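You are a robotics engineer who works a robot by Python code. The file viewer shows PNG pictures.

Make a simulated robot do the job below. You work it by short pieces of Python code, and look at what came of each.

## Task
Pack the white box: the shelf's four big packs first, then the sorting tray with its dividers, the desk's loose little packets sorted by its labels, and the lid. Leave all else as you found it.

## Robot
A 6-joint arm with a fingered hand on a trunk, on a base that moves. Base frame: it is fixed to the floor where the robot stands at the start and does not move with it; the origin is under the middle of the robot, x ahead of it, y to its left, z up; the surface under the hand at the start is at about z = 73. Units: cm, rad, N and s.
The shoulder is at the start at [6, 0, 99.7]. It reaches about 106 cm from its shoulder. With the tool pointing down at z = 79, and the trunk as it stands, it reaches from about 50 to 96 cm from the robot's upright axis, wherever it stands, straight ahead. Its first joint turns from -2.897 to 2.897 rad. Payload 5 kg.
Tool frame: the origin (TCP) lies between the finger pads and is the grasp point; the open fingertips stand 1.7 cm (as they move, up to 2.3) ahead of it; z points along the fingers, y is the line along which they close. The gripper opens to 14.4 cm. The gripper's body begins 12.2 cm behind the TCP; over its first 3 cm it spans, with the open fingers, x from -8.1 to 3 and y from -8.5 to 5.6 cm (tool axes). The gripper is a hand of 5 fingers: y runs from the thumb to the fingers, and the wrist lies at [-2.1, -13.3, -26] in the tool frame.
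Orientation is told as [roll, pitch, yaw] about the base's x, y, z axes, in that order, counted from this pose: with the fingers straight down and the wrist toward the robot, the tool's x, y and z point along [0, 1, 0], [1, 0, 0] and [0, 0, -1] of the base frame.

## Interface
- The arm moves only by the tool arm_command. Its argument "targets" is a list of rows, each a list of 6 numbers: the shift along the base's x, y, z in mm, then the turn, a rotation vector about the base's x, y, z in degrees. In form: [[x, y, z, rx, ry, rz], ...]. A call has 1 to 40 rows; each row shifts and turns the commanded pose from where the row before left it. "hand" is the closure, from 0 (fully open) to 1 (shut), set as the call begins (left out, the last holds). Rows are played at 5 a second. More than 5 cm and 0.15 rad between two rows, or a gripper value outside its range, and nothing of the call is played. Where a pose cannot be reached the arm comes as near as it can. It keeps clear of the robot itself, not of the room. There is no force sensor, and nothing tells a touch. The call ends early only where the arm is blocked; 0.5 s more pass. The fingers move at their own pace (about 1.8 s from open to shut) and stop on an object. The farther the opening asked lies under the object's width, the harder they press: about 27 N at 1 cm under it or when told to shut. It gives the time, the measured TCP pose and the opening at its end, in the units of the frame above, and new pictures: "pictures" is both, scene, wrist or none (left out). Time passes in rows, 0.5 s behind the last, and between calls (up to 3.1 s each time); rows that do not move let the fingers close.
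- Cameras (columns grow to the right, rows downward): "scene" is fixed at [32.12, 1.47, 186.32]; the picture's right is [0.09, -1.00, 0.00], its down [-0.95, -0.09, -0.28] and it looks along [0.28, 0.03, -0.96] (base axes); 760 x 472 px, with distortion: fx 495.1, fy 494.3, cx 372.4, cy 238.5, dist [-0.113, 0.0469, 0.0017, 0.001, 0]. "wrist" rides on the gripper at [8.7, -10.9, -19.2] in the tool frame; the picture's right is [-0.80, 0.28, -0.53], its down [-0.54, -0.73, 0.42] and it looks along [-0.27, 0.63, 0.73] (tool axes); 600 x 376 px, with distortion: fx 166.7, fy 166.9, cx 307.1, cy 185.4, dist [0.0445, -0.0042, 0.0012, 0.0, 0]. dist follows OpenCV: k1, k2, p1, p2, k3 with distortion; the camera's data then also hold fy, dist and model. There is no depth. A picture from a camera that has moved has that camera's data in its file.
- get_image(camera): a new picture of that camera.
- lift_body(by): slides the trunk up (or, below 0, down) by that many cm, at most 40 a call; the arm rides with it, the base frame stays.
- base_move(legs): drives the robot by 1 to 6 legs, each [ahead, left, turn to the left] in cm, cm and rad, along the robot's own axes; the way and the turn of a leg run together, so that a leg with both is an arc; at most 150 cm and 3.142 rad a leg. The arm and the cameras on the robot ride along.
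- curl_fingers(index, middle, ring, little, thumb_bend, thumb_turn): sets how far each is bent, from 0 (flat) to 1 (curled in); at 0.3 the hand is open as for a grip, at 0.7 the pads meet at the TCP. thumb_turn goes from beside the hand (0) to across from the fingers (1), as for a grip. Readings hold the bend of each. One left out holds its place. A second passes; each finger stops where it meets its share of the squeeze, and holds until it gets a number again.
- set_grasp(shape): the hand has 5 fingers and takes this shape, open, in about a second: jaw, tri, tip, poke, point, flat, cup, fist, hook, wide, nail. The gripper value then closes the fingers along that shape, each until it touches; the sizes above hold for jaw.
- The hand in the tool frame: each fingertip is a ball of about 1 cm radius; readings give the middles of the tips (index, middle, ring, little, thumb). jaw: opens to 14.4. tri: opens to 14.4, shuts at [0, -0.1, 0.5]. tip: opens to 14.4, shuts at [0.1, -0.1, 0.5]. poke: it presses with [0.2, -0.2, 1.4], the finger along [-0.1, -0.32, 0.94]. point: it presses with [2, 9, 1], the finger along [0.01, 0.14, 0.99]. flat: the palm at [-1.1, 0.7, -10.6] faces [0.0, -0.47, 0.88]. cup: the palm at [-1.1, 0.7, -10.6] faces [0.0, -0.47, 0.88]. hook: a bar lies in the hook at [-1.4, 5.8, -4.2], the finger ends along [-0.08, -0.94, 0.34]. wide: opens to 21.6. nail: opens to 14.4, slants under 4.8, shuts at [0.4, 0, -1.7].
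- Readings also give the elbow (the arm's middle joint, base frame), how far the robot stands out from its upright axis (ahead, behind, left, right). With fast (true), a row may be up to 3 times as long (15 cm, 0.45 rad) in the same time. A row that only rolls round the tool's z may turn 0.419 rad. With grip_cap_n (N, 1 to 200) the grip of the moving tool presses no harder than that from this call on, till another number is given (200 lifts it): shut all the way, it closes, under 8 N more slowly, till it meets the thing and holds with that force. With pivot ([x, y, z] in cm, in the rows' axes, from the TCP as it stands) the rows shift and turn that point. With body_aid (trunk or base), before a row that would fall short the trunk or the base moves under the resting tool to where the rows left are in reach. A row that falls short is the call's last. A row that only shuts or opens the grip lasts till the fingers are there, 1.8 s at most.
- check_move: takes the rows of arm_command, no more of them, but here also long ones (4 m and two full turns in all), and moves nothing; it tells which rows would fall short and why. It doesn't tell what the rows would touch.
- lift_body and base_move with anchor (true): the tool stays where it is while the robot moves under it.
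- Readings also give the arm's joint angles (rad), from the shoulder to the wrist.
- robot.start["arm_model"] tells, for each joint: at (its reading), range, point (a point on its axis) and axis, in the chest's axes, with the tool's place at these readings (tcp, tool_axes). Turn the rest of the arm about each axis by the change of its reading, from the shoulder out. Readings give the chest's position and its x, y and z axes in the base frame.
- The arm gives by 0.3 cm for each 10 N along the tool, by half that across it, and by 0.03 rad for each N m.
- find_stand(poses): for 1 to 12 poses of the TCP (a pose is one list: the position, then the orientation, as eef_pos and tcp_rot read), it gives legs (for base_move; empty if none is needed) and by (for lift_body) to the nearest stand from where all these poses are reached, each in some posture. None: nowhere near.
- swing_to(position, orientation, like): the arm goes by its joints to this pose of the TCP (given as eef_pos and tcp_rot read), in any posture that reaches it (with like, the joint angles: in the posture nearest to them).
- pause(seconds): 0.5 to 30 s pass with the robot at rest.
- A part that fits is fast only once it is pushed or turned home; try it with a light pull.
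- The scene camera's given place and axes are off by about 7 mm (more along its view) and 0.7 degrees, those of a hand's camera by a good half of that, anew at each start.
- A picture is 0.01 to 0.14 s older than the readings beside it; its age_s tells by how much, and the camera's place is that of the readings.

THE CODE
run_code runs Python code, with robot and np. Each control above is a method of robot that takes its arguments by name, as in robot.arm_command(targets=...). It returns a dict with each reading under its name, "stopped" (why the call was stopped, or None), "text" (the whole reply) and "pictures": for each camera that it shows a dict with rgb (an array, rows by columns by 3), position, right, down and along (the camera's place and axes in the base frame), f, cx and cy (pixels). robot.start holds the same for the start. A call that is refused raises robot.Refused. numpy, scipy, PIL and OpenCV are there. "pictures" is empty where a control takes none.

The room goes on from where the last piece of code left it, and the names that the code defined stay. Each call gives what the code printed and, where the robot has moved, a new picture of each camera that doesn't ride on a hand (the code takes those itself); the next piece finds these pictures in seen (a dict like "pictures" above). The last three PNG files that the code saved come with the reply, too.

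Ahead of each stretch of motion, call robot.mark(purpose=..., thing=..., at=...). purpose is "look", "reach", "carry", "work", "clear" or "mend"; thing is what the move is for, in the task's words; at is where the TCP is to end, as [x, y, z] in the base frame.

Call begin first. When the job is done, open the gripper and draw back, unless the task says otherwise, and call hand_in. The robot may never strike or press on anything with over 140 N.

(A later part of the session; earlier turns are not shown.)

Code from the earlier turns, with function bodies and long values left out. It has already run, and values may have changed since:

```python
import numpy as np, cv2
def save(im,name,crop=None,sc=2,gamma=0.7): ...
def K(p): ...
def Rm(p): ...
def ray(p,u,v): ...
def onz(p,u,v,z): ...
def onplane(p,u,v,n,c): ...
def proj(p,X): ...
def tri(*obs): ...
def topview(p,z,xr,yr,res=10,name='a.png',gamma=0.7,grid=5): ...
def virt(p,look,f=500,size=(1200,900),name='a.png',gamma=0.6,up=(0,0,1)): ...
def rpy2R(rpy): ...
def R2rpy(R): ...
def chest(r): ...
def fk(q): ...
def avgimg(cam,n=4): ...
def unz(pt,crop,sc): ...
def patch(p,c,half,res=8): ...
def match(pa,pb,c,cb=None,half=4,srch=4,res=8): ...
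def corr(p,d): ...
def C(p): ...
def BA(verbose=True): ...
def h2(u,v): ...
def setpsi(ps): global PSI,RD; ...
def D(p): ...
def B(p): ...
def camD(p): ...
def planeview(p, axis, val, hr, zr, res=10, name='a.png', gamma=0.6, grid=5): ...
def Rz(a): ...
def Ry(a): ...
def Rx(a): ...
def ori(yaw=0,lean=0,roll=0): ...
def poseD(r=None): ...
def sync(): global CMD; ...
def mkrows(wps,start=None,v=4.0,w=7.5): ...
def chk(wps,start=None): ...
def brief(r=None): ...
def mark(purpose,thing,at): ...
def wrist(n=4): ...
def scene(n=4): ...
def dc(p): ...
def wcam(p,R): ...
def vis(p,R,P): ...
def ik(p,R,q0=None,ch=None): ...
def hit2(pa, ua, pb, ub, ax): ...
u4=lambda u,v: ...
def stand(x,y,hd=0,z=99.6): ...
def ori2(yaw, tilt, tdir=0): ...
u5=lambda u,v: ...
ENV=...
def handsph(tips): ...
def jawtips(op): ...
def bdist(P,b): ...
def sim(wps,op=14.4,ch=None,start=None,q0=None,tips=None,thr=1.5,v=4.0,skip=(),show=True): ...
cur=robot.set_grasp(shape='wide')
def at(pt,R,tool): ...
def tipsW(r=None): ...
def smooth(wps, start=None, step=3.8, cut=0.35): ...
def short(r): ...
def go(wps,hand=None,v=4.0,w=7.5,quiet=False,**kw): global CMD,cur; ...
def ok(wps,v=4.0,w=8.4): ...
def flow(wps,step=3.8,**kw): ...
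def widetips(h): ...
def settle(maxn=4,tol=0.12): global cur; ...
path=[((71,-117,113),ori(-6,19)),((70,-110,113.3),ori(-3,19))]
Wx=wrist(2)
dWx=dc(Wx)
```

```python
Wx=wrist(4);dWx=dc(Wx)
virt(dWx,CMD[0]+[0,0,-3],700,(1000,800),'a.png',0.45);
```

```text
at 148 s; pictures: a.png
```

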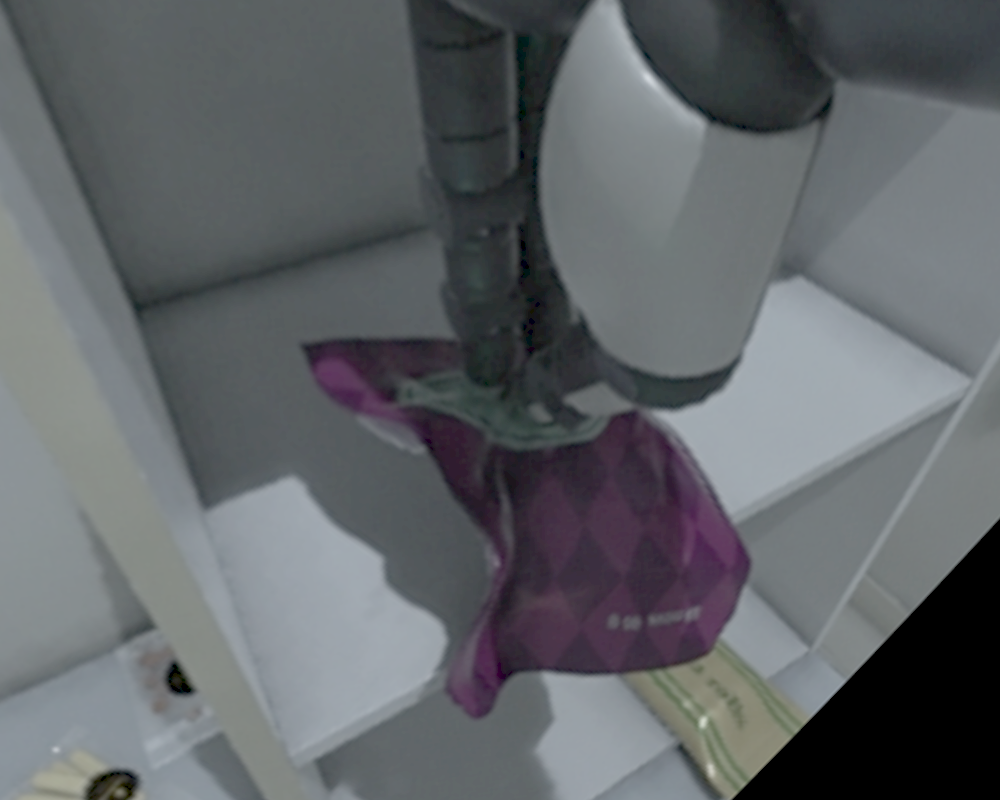

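```python
sync()
path=[((58,-109,112.5),ori(-2,16)),((54,-102,106),ori(0,10)),((56,-87,100),ori(0,6)),((67,-68,101),ori(0,4)),((78,-48,104),ori(0,3)),((84,-31,102),ori(0,2))]
sim(path,op=1,thr=2.5)
flow(path,step=3.5);print(cur['fingertips'])
Wx=wrist(2);dWx=dc(Wx);save(Wx['rgb'],'a.png',None,2.2,0.6)
Sx=scene(2);save(Sx['rgb'],'b.png',(400,40,660,280),4)
```

```text
0 [  58.  -109.   112.5] err 0.0 dq 0.09 min|q6| 1.27 [ 1.13  0.23  0.    1.42  0.51  1.38 -1.75] {}
1 [  54. -102.  106.] err 0.0 dq 0.12 min|q6| 1.30 [ 1.11  0.06  0.    1.74  0.48  1.3  -1.81] {}
2 [ 56. -87. 100.] err 0.0 dq 0.09 min|q6| 0.98 [ 0.84 -0.22  0.    2.14  0.51  0.98 -1.55] {}
3 [ 67. -68. 101.] err 0.0 dq 0.18 min|q6| 0.66 [ 0.21 -0.22  0.    2.11  0.12  0.66 -0.6 ] {}
4 [ 78. -48. 104.] err 0.0 dq 0.18 min|q6| 0.65 [-0.27  0.09  0.    1.7  -0.45  0.79  0.18] {}
5 [ 84. -31. 102.] err 0.0 dq 0.11 min|q6| 0.82 [-0.52  0.46  0.    1.26 -0.67  0.99  0.41] {}
t 158.2 tcp [ 83.98 -30.96 102.19] err [-0.02  0.04  0.19] rot err [ 0.17 -0.18 -0.19] open 0.0 q [-0.518, 0.447, 0.0, 1.272, -0.674, 0.983, 0.421] trunk [-40.6, 18.4]  
[[0.91, 0.64, 0.58], [-1.5, 0.24, 0.42], [-3.86, 0.74, -0.04], [-6.04, 0.94, -1.62], [0.04, -0.51, 0.28]]
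at 159 s; pictures: scene, a.png, b.png
```

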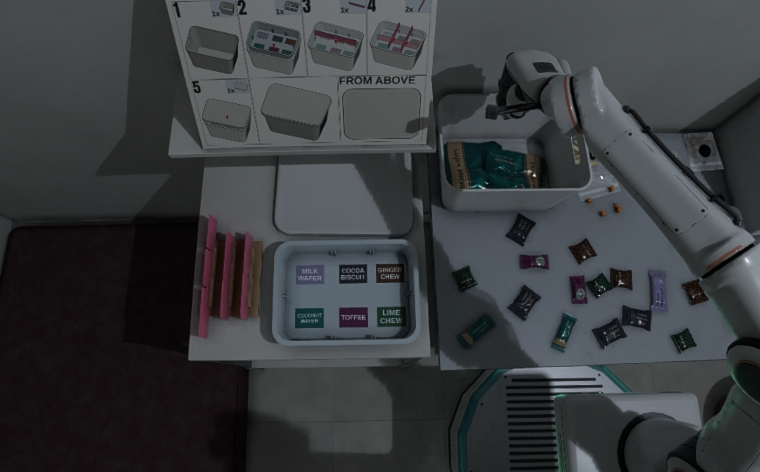

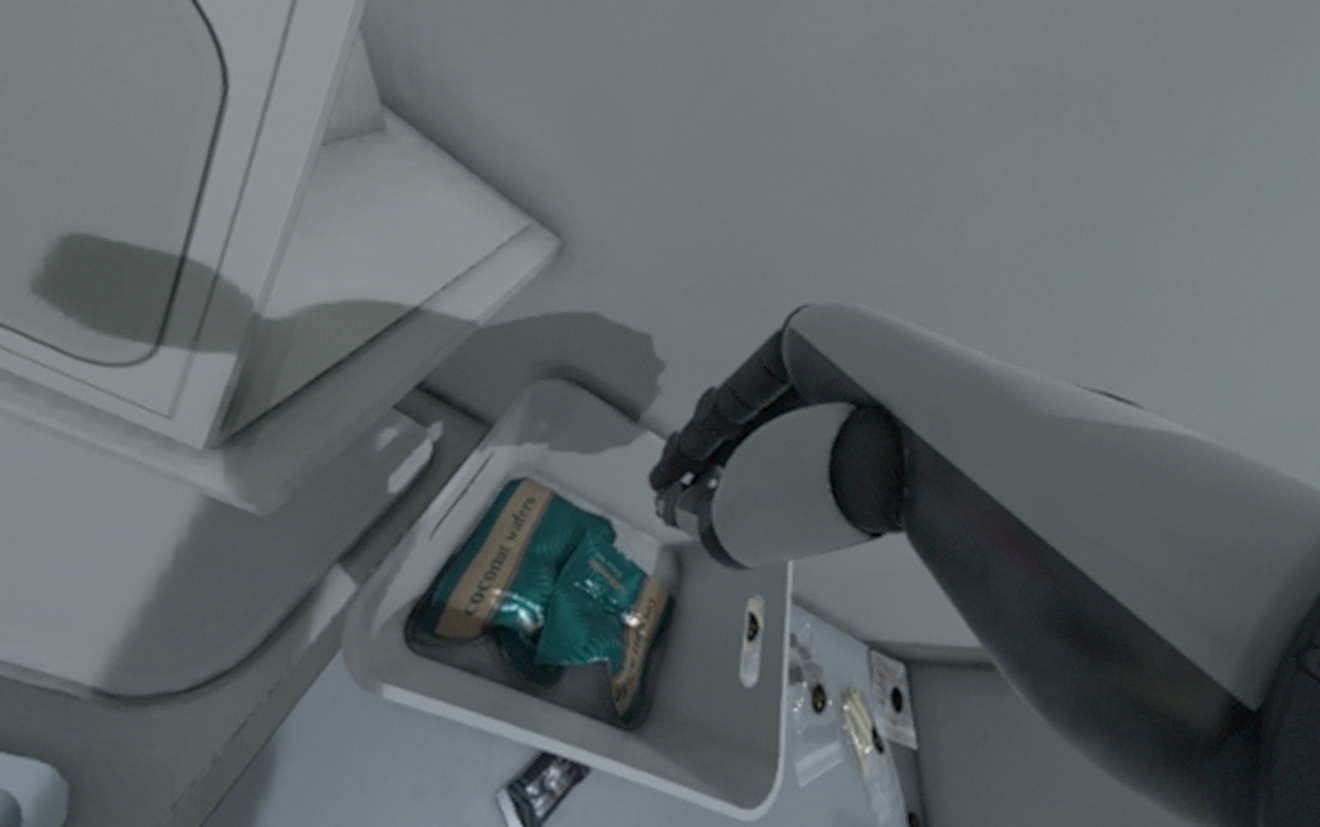

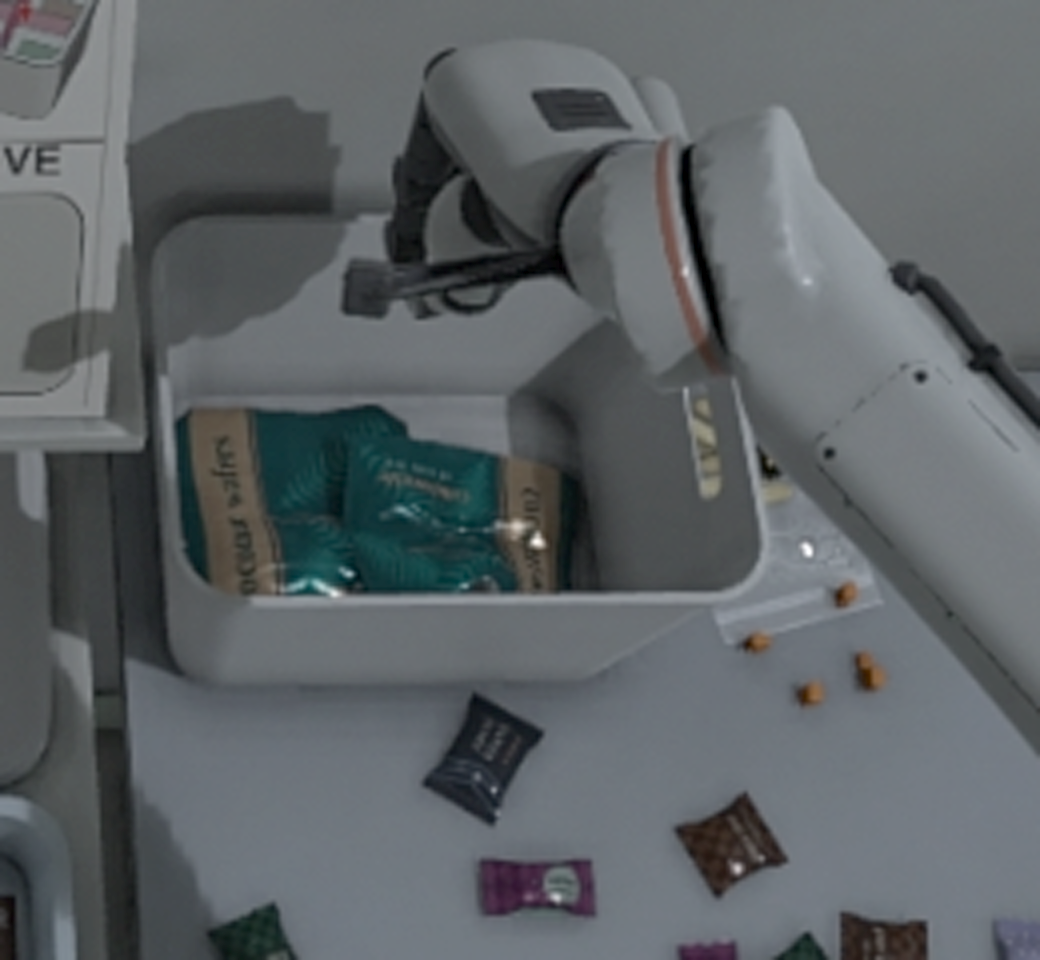

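```python
Wbox4=Wx
sync()
mark('mend',"big pack (toffee) that slipped out",(53,-105,95))
path=[((77,-50,101),ori(0,2)),((65,-72,98),ori(0,3)),((54,-92,96),ori(-5,4)),((52,-108,95),ori(-12,4))]
flow(path,hand=0.35)
Wx=wrist(4);dWx=dc(Wx);save(Wx['rgb'],'a.png',None,2.2,0.6)
topview(dWx,74.5,(30,90),(-138,-70),17,'b.png',0.5);
```

```text
t 164.2 tcp [  52.04 -107.88   95.29] err [0.04 0.12 0.29] rot err [ 0.1  -0.09  0.12] open 13.54 q [1.127, 0.192, 0.0, 1.805, 0.527, 0.991, -1.662] trunk [-40.6, 18.4]
at 164 s; pictures: scene, a.png, b.png
```

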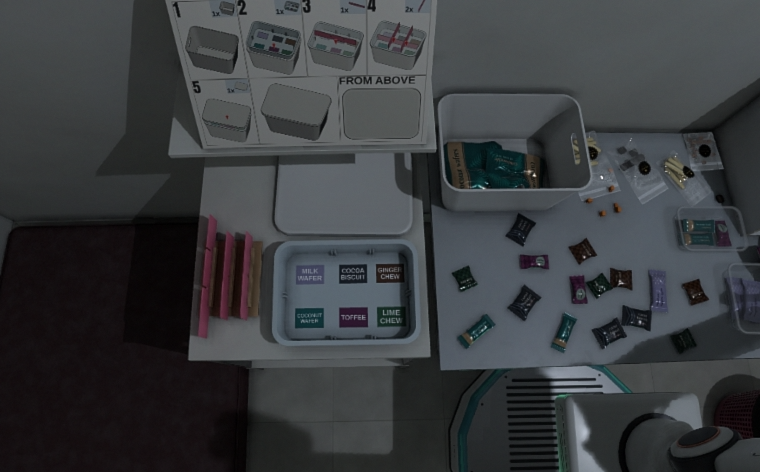

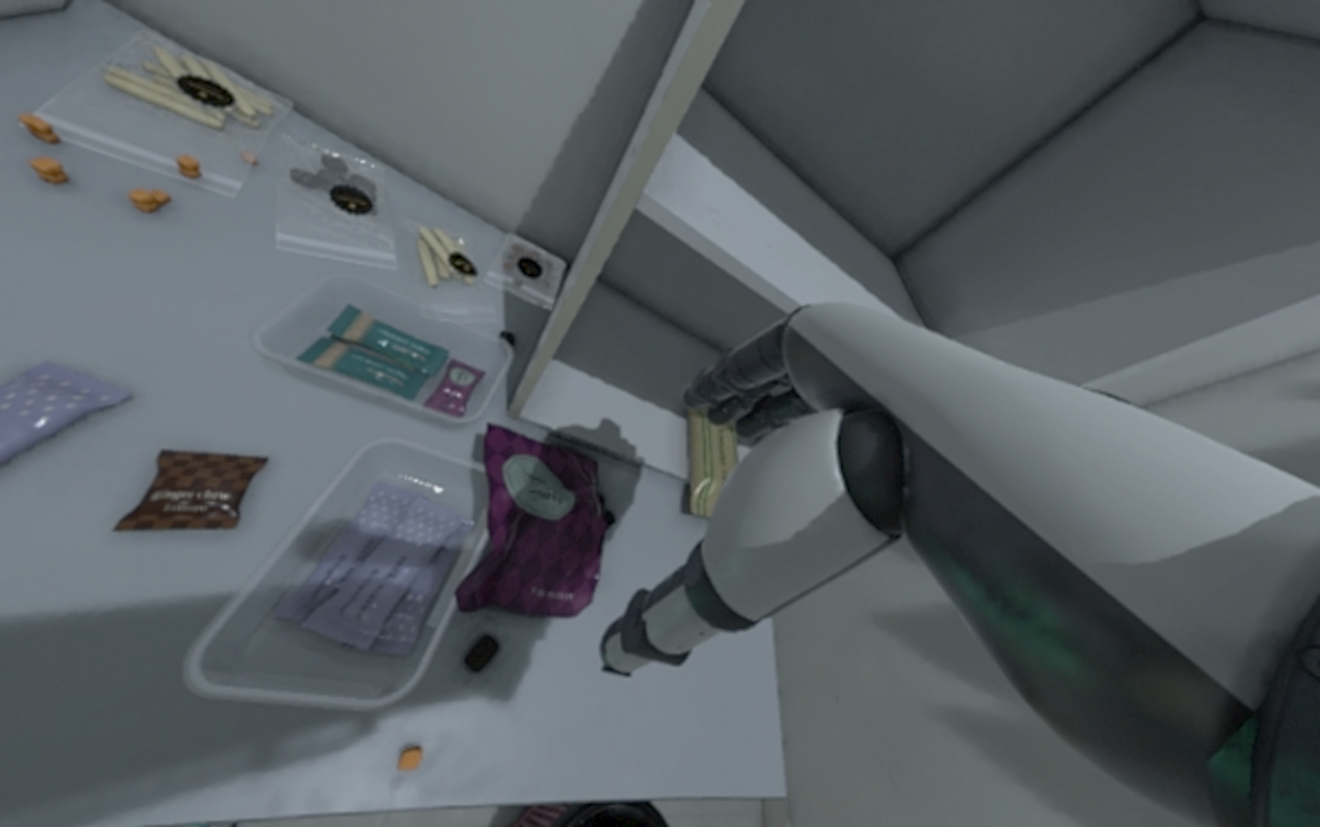

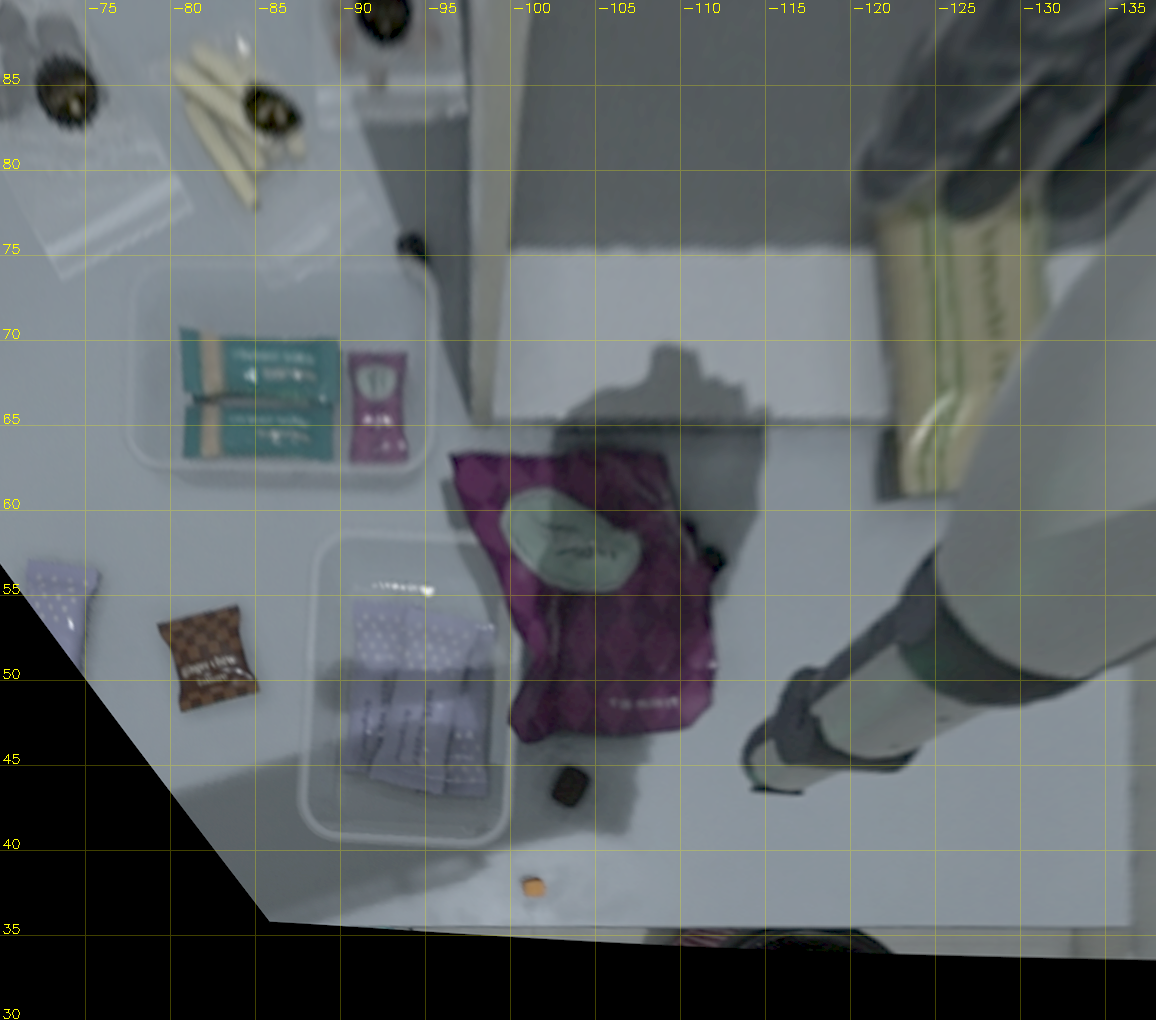

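```python
sync()
ENV['tub2']=(41,58,-99.9,-88,73,77.8);ENV['tub1']=(62,73,-95,-79,73,77.8);ENV.pop('choc',None)
tipsB=[[0.9,8.8,0.2],[-1.6,8.8,0.2],[-3.9,8.8,-0.4],[-6.1,8.5,-3],[0,-1.6,0.4]]
Rg=ori(-84,-7)
gB=at((52.2,-104.4,75.0),Rg,tipsB[4]);print(gB[0],np.array(tipsB)@Rg.T+gB[0])
path=[((51,-107,88),ori(-50,0)),(gB[0]+[0,0,6],Rg)]
st,q=sim(path+[gB],tips=tipsB,thr=2.5);print(ok(smooth(path)+[gB]))
carry=[(gB[0]+[0,-0.5,12],Rg),((53,-95,95),ori(-80,5)),((60,-78,101),ori(-80,10)),((73,-56,104),ori(-80,10)),((81,-42,103),ori(-85,5)),((81.5,-41,81),ori(-88,2))]
sim(carry,op=1,start=st,q0=q,thr=2.5);print(ok(smooth(path)+[gB]+carry))
```

```text
[  52.37 -106.03   75.2 ] [[  54.18 -114.6    73.93]
 [  51.69 -114.86   73.93]
 [  49.41 -115.17   74.53]
 [  47.22 -115.42   77.14]
 [  52.2  -104.4    75.  ]]
0 [  51. -107.   88.] err 0.0 dq 0.34 min|q6| 0.38 [ 0.96  0.11  0.    2.07  0.12  0.38 -0.4 ] {}
1 [  52.37 -106.03   81.2 ] err 0.0 dq 0.40 min|q6| 0.37 [ 0.79  0.29  0.    1.99 -0.8   0.61  1.01] {}
2 [  52.37 -106.03   75.2 ] err 0.0 dq 0.12 min|q6| 0.49 [ 0.79  0.4   0.    2.02 -0.95  0.49  1.24] {'desk': (-0.1, 'tip0'), 'tub2': (2.3, 'tip_')}
True
0 [  52.37 -106.53   87.2 ] err 0.0 dq 0.13 min|q6| 0.54 [ 0.8   0.21  0.    1.93 -0.72  0.74  0.82] {}
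1 [ 53. -95.  95.] err 0.0 dq 0.10 min|q6| 0.74 [ 0.5  -0.16  0.    2.21 -1.07  0.88  1.16] {}
2 [ 60. -78. 101.] err 0.0 dq 0.11 min|q6| 0.99 [-0.04 -0.16  0.    2.09 -1.29  1.44  1.33] {}
3 [ 73. -56. 104.] err 0.0 dq 0.12 min|q6| 1.52 [-0.44  0.32  0.    1.45 -1.43  1.95  1.25] {}
4 [ 81. -42. 103.] err 0.0 dq 0.28 min|q6| 2.03 [-0.55  0.88  0.    0.57 -1.72  2.54  0.81] {}
5 [ 81.5 -41.   81. ] err 0.0 dq 0.20 min|q6| 1.92 [-0.54  0.96  0.    0.95 -1.22  1.92  1.53] {'boxF': (1.7, 'body'), 'boxF2': (1.7, 'tip3')}
True
at 164 s; pictures: scene
```

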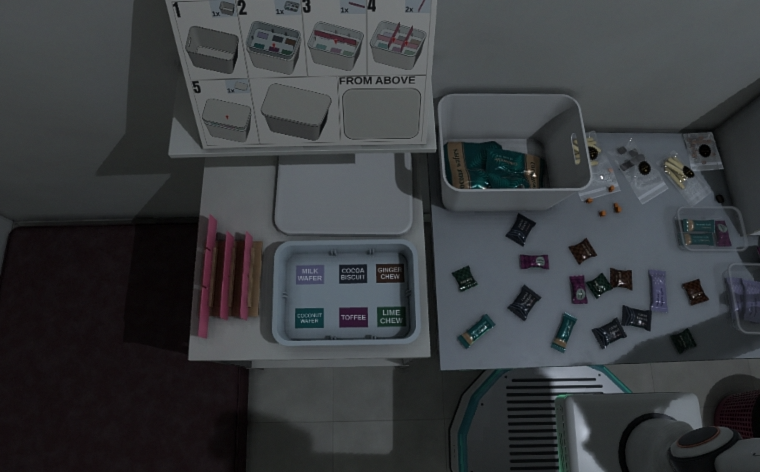

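```python
Rg=ori(-84,-5);gB=(np.array([52.2,-106.2,75.3]),Rg)
mark('mend',"big pack (toffee): pick it up from the desk",gB[0])
flow([((51,-107,88),ori(-50,0)),(gB[0]+[0,0,6],Rg)])
cur=robot.curl_fingers(thumb_bend=0.66);print(cur['bend'],cur['fingertips']);print(tipsW())
Wx=wrist(3);dWx=dc(Wx);virt(dWx,(54,-106,75),650,(1000,800),'a.png',0.45);
topview(dWx,74.5,(38,70),(-122,-88),26,'b.png',0.5);
```

```text
t 167.0 tcp [  52.29 -106.32   81.01] err [ 0.09 -0.12 -0.29] rot err [ 0.1  -0.05  0.15] open 13.54 q [0.785, 0.283, 0.0, 2.019, -0.89, 0.572, 1.11] trunk [-40.6, 18.4]  
[0.31, 0.31, 0.31, 0.32, 0.67, 0.98] [[0.8, 7.95, 0.51], [-1.59, 8.02, 0.58], [-3.91, 8.17, 0.1], [-6.12, 7.78, -2.55], [0.73, -2.18, 0.62]]
[[  53.92 -114.07   79.82]
 [  51.55 -114.39   79.74]
 [  49.27 -114.82   80.2 ]
 [  47.05 -114.9    82.87]
 [  52.78 -104.03   80.58]]
at 168 s; pictures: scene, a.png, b.png
```

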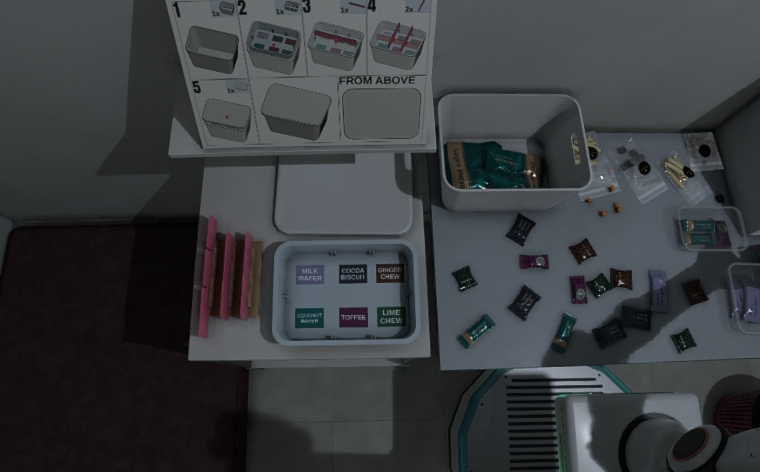

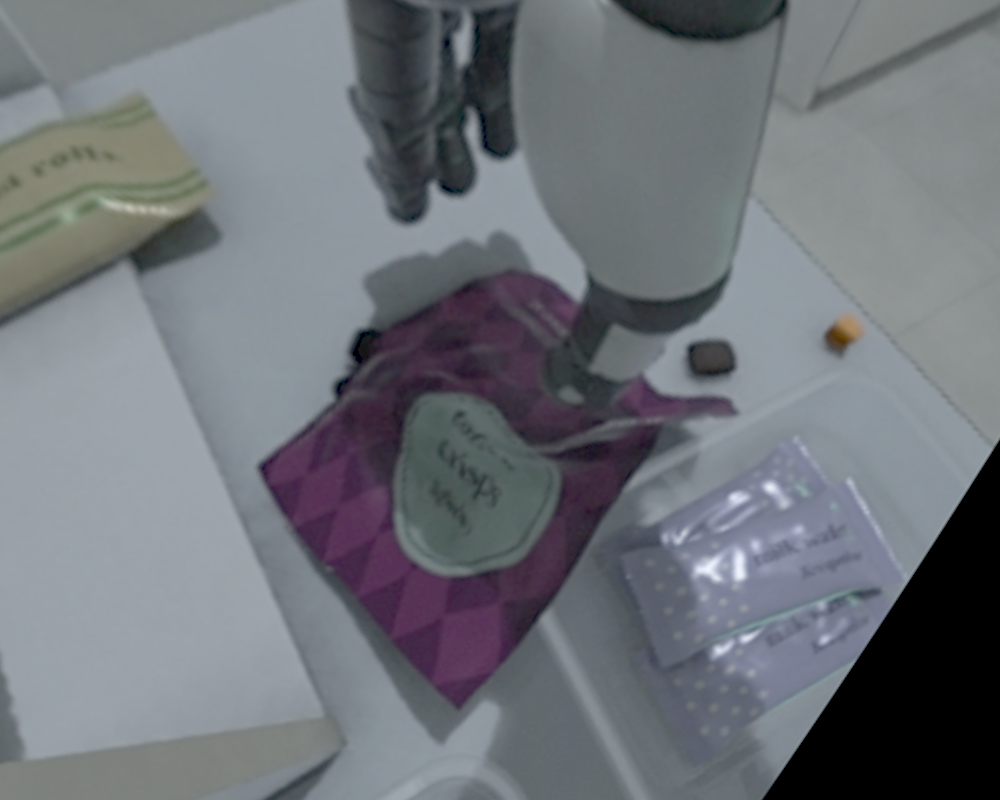

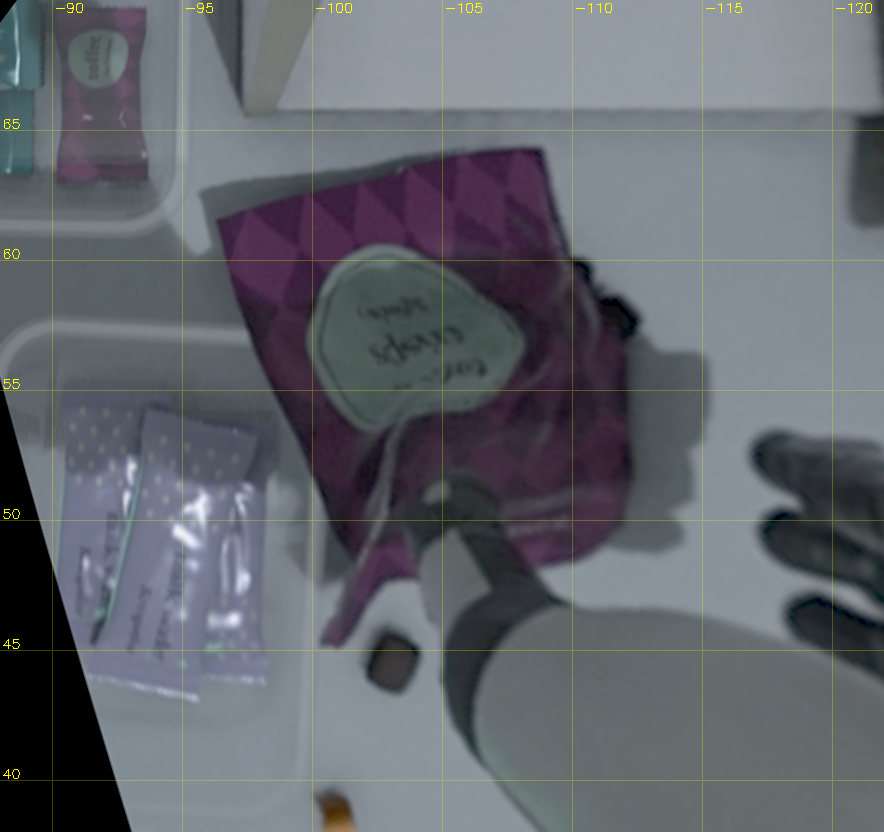

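```python
sync()
go([((53.0,-106.2,75.35),Rg,1.5)]);print(tipsW())
cur=robot.curl_fingers(index=0.78,middle=0.78,ring=0.78);print(cur['bend'],cur['fingertips']);print(tipsW())
Wx=wrist(1);dWx=dc(Wx);virt(dWx,(54,-106,75),750,(1000,800),'a.png',0.45);
```

```text
t 170.7 tcp [  52.99 -106.26   75.46] err [-0.01 -0.06  0.11] rot err [ 0.27  0.03 -0.25] open 8.25 q [0.773, 0.394, 0.0, 2.023, -1.038, 0.494, 1.335] trunk [-40.6, 18.4]  
[[  54.58 -114.01   74.22]
 [  52.2  -114.31   74.15]
 [  49.92 -114.74   74.61]
 [  47.7  -114.82   77.28]
 [  53.67 -104.39   75.23]]
[0.51, 0.58, 0.58, 0.32, 0.66, 0.98] [[1.28, 3.87, 1.05], [-1.6, 3.42, 0.21], [-4.13, 3.09, 0.15], [-6.27, 7.74, -2.49], [0.83, -2.1, 0.53]]
[[  54.59 -109.89   74.09]
 [  51.69 -109.8    74.97]
 [  49.14 -109.72   75.06]
 [  47.49 -114.77   77.28]
 [  53.57 -104.06   75.12]]
at 172 s; pictures: scene, a.png
```

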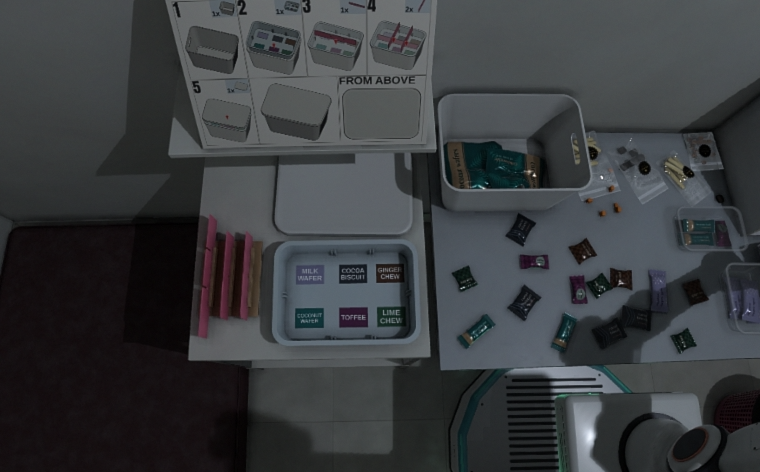

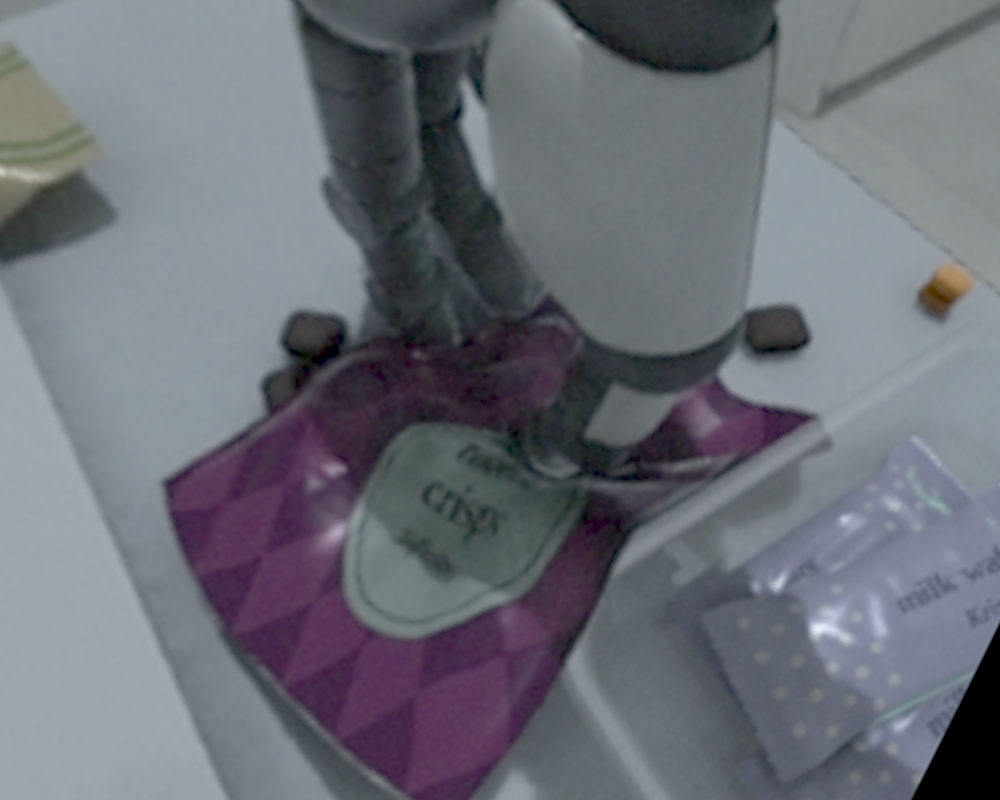

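```python
Wx=wrist(4);dWx=dc(Wx);virt(dWx,(54,-106,75),850,(1000,800),'a.png',0.45);
```

```text
at 174 s; pictures: a.png
```

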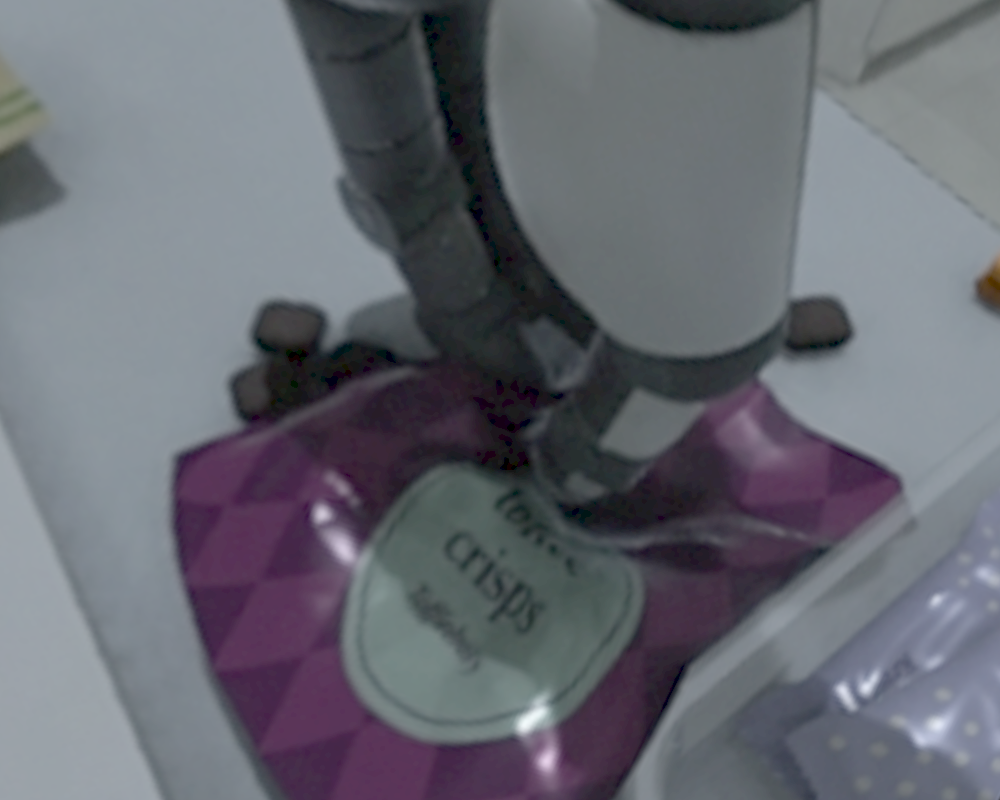

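```python
go([(None,None)],hand=1.0,grip_cap_n=25);print(cur['bend'],cur['fingertips']);print(tipsW())
```

```text
t 178.4 tcp [  52.81 -106.16   75.3 ] err [-0.19  0.04 -0.05] rot err [ 0.26  0.14 -0.24] open 1.04 q [0.773, 0.396, 0.0, 2.026, -1.049, 0.492, 1.346] trunk [-40.6, 18.4]  
[0.7, 0.71, 0.7, 0.54, 0.65, 1.0] [[0.79, 1.4, 0.4], [-1.48, 0.47, 0.45], [-3.89, 0.79, 0.02], [-6.03, 4.31, -1.77], [0.19, -0.91, 0.17]]
[[  53.73 -107.43   74.77]
 [  51.38 -106.73   74.81]
 [  49.02 -107.33   75.22]
 [  47.26 -111.2    76.68]
 [  52.91 -105.22   75.21]]
at 178 s; pictures: scene
```

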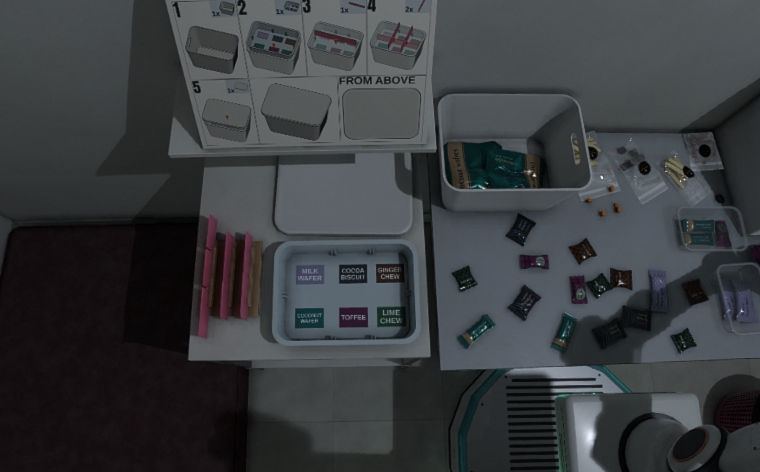

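```python
Wx=wrist(6);dWx=dc(Wx);virt(dWx,(54,-106,75),1000,(1100,900),'a.png',0.4);
```

```text
at 180 s; pictures: a.png
```

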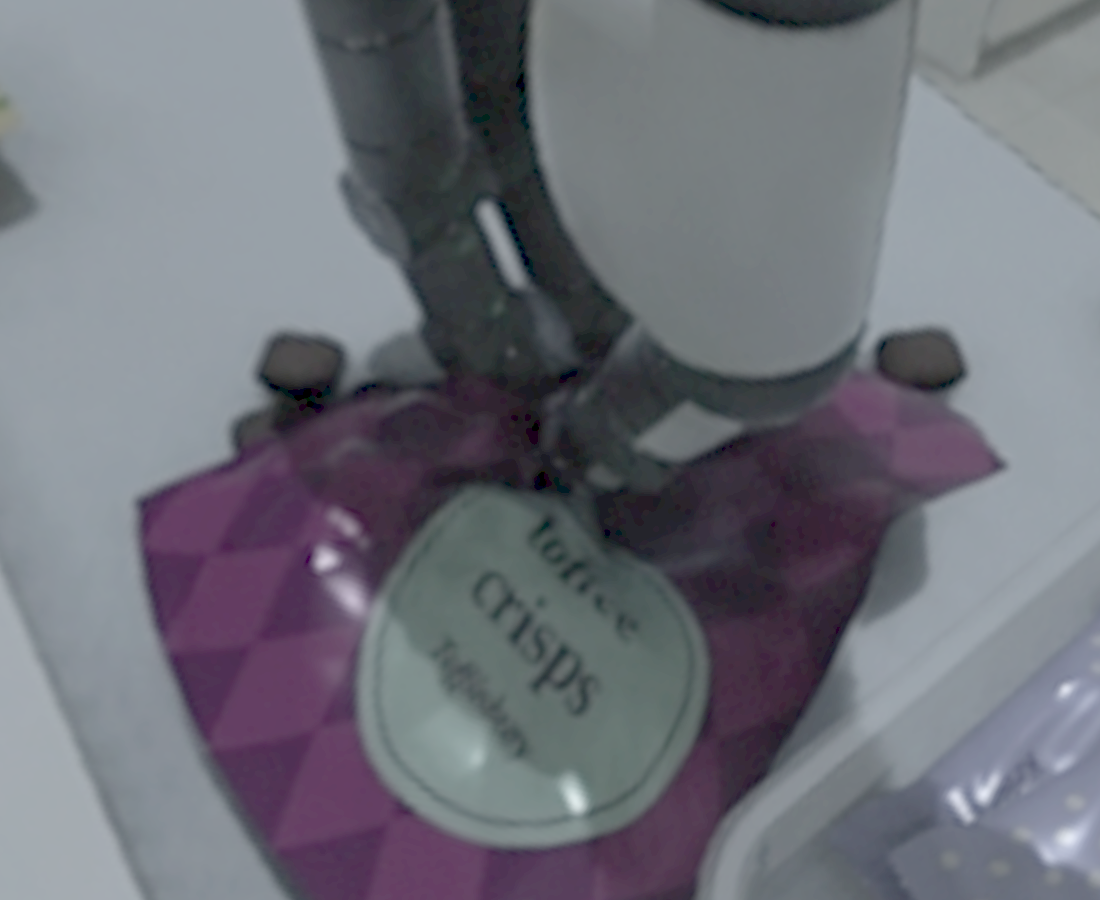

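```python
sync()
p0=CMD[0].copy()
go([(p0+[0,-0.3,1.5],None,0.8),(p0+[-0.5,-2,6],None,1.5)]);print(cur['fingertips'])
Wx=wrist(1);dWx=dc(Wx);virt(dWx,(54,-106,76),650,(1000,800),'a.png',0.45);
```

```text
t 185.0 tcp [  52.31 -108.21   81.35] err [-0.   -0.05  0.05] rot err [-0.23 -0.02 -0.  ] open 0.34 q [0.808, 0.312, 0.0, 1.962, -0.853, 0.59, 1.045] trunk [-40.6, 18.4]  
[[0.75, 2.0, 0.59], [-1.48, 0.16, 0.52], [-3.93, 0.35, 0.08], [-6.13, 0.64, -1.77], [0.7, -0.07, -0.1]]
at 185 s; pictures: scene, a.png
```

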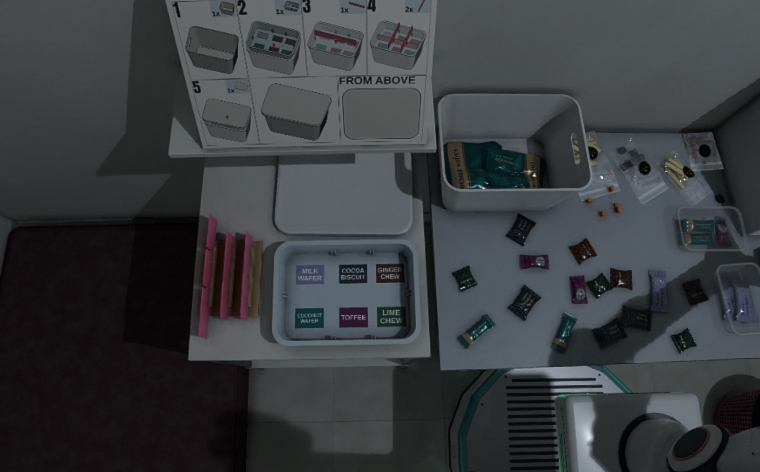

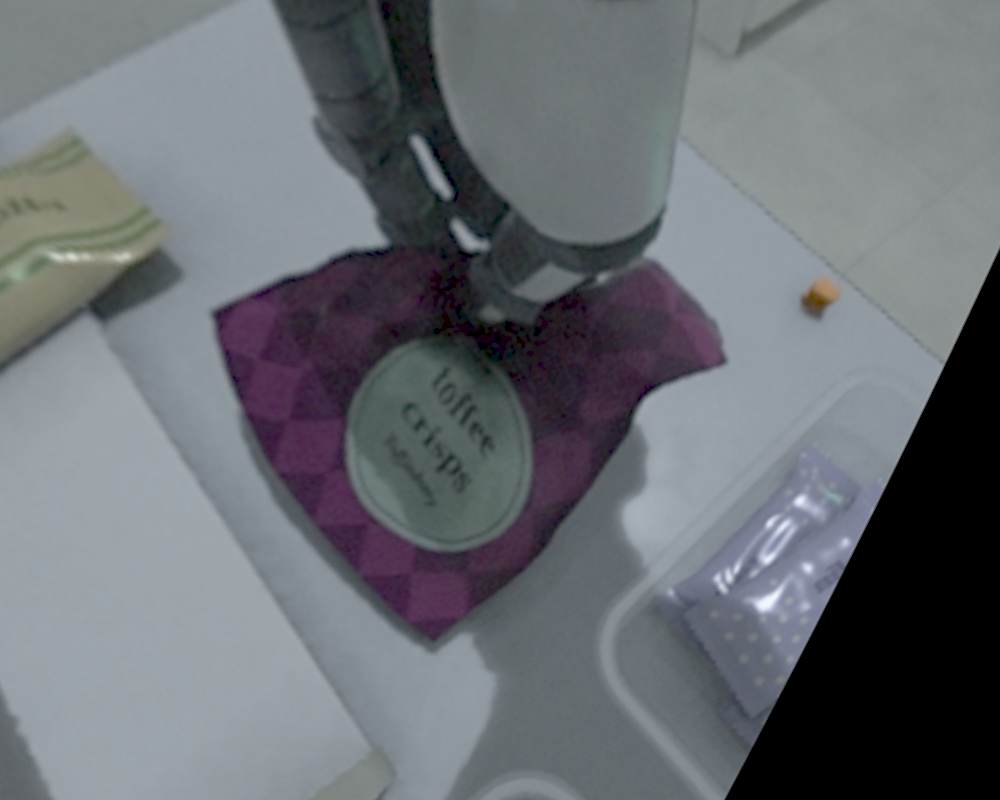

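```python
path=[((52.3,-108.5,88),Rg),((46,-120,87),Rg),((44.5,-124,82),Rg),((43.5,-128,77),Rg)]
sim(path,op=1,thr=2)
flow(path,step=2.5);print(cur['fingertips'])
Wx=wrist(2);dWx=dc(Wx);virt(dWx,(48,-118,75),500,(1000,800),'a.png',0.45);topview(dWx,74.2,(25,70),(-140,-85),20,'b.png',0.5);
```

```text
0 [  52.3 -108.5   88. ] err 0.0 dq 0.12 min|q6| 0.66 [ 0.82  0.22  0.    1.9  -0.75  0.73  0.83] {}
1 [  46. -120.   87.] err 0.0 dq 0.09 min|q6| 0.65 [ 1.05  0.38  0.    1.71 -0.56  0.65  0.51] {}
2 [  44.5 -124.    82. ] err 0.0 dq 0.07 min|q6| 0.56 [ 1.1   0.52  0.    1.64 -0.53  0.56  0.49] {}
3 [  43.5 -128.    77. ] err 0.0 dq 0.08 min|q6| 0.50 [ 1.15  0.67  0.    1.53 -0.5   0.5   0.47] {}
t 191.7 tcp [  43.52 -127.6    77.19] err [0.02 0.4  0.19] rot err [-0.08  0.05  0.21] open 0.14 q [1.141, 0.656, 0.0, 1.546, -0.51, 0.494, 0.476] trunk [-40.6, 18.4]  
[[1.0, 1.97, 0.71], [-1.51, -0.55, 0.06], [-3.91, 0.28, 0.05], [-6.13, 0.66, -1.71], [0.8, 0.01, -0.15]]
at 192 s; pictures: scene, a.png, b.png
```

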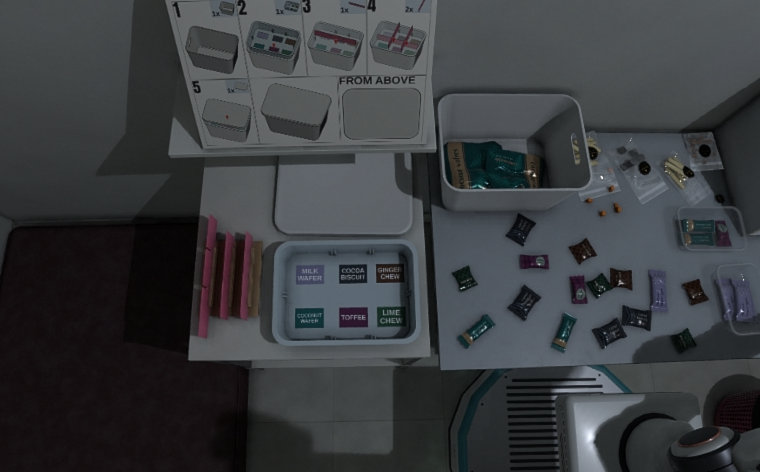

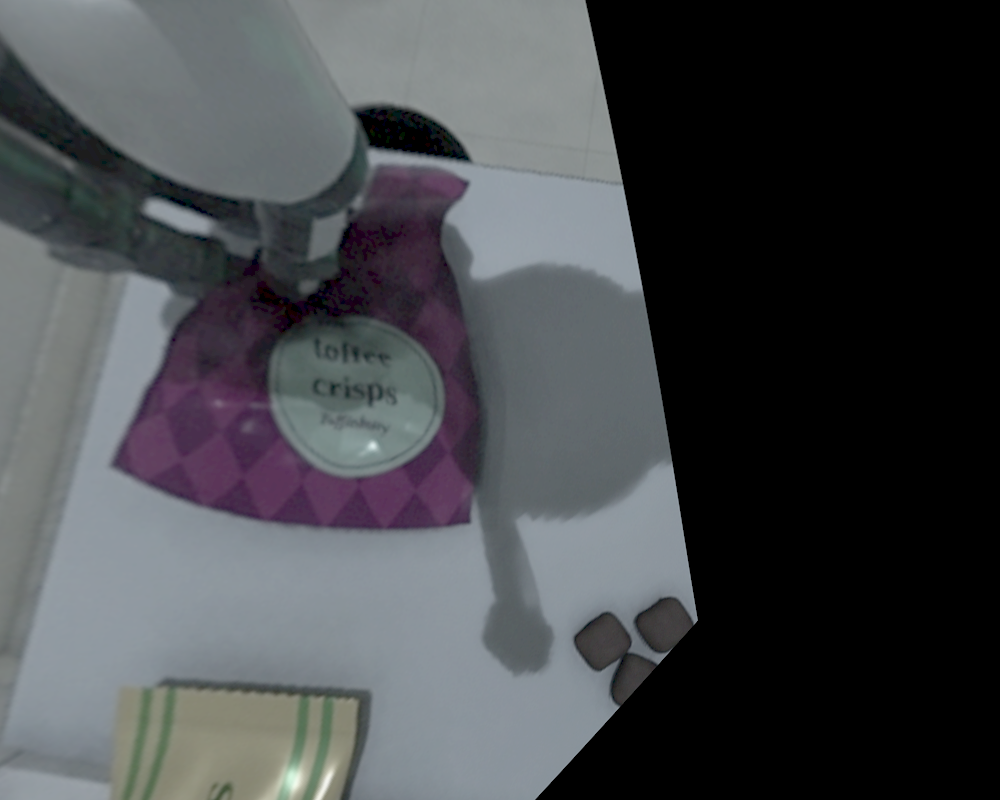

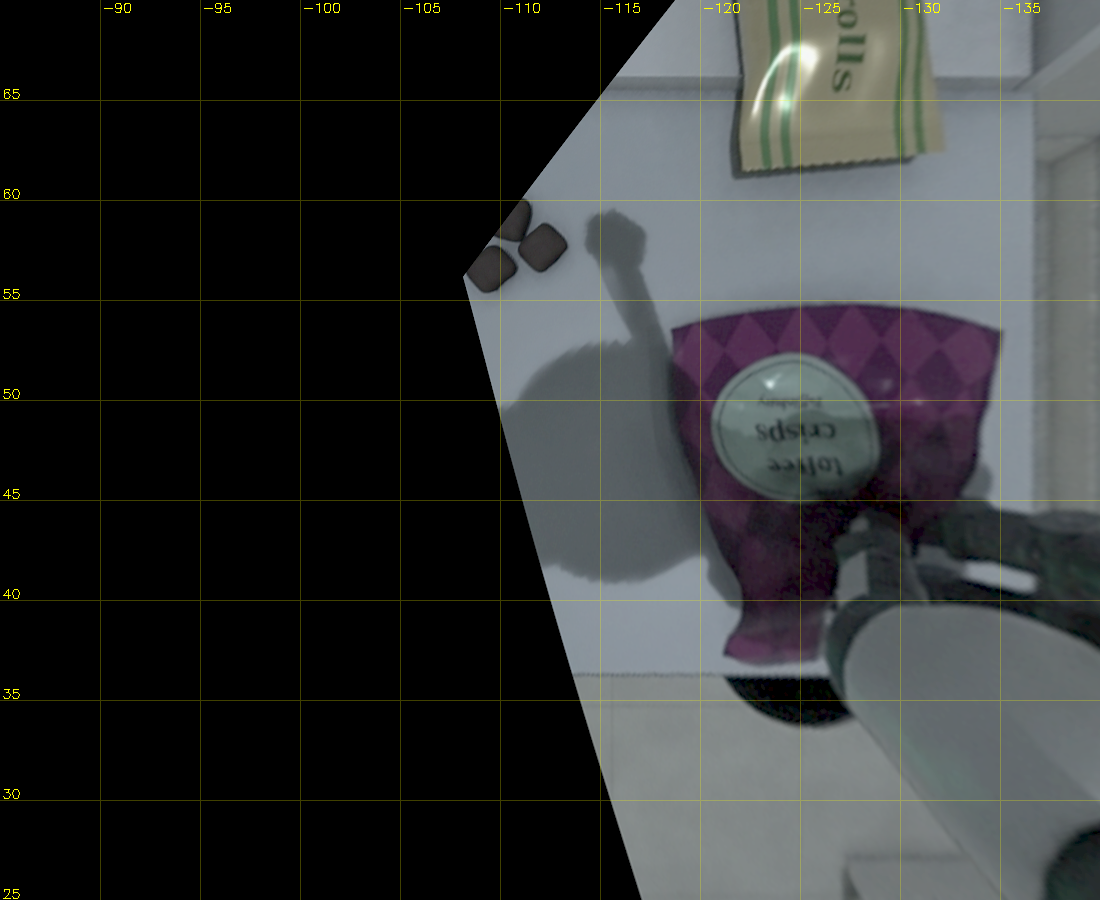

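```python
Wchoc=Wx
sync()
go([((37.3,-124,76.3),Rg,1.8)],quiet=True)
go([(None,None)],hand=0.55,quiet=True)
go([(CMD[0]+[0,0,5],None,2.0)])
Wx=wrist(2);dWx=dc(Wx);virt(dWx,(40,-120,75),500,(1000,800),'a.png',0.45);topview(dWx,74.2,(22,62),(-140,-100),22,'b.png',0.5);
```

```text
t 198.6 tcp [  37.38 -124.25   81.15] err [ 0.08 -0.25 -0.15] rot err [-0.02 -0.   -0.25] open 9.63 q [1.218, 0.466, 0.0, 1.742, -0.426, 0.466, 0.356] trunk [-40.6, 18.4]
at 199 s; pictures: scene, a.png, b.png
```

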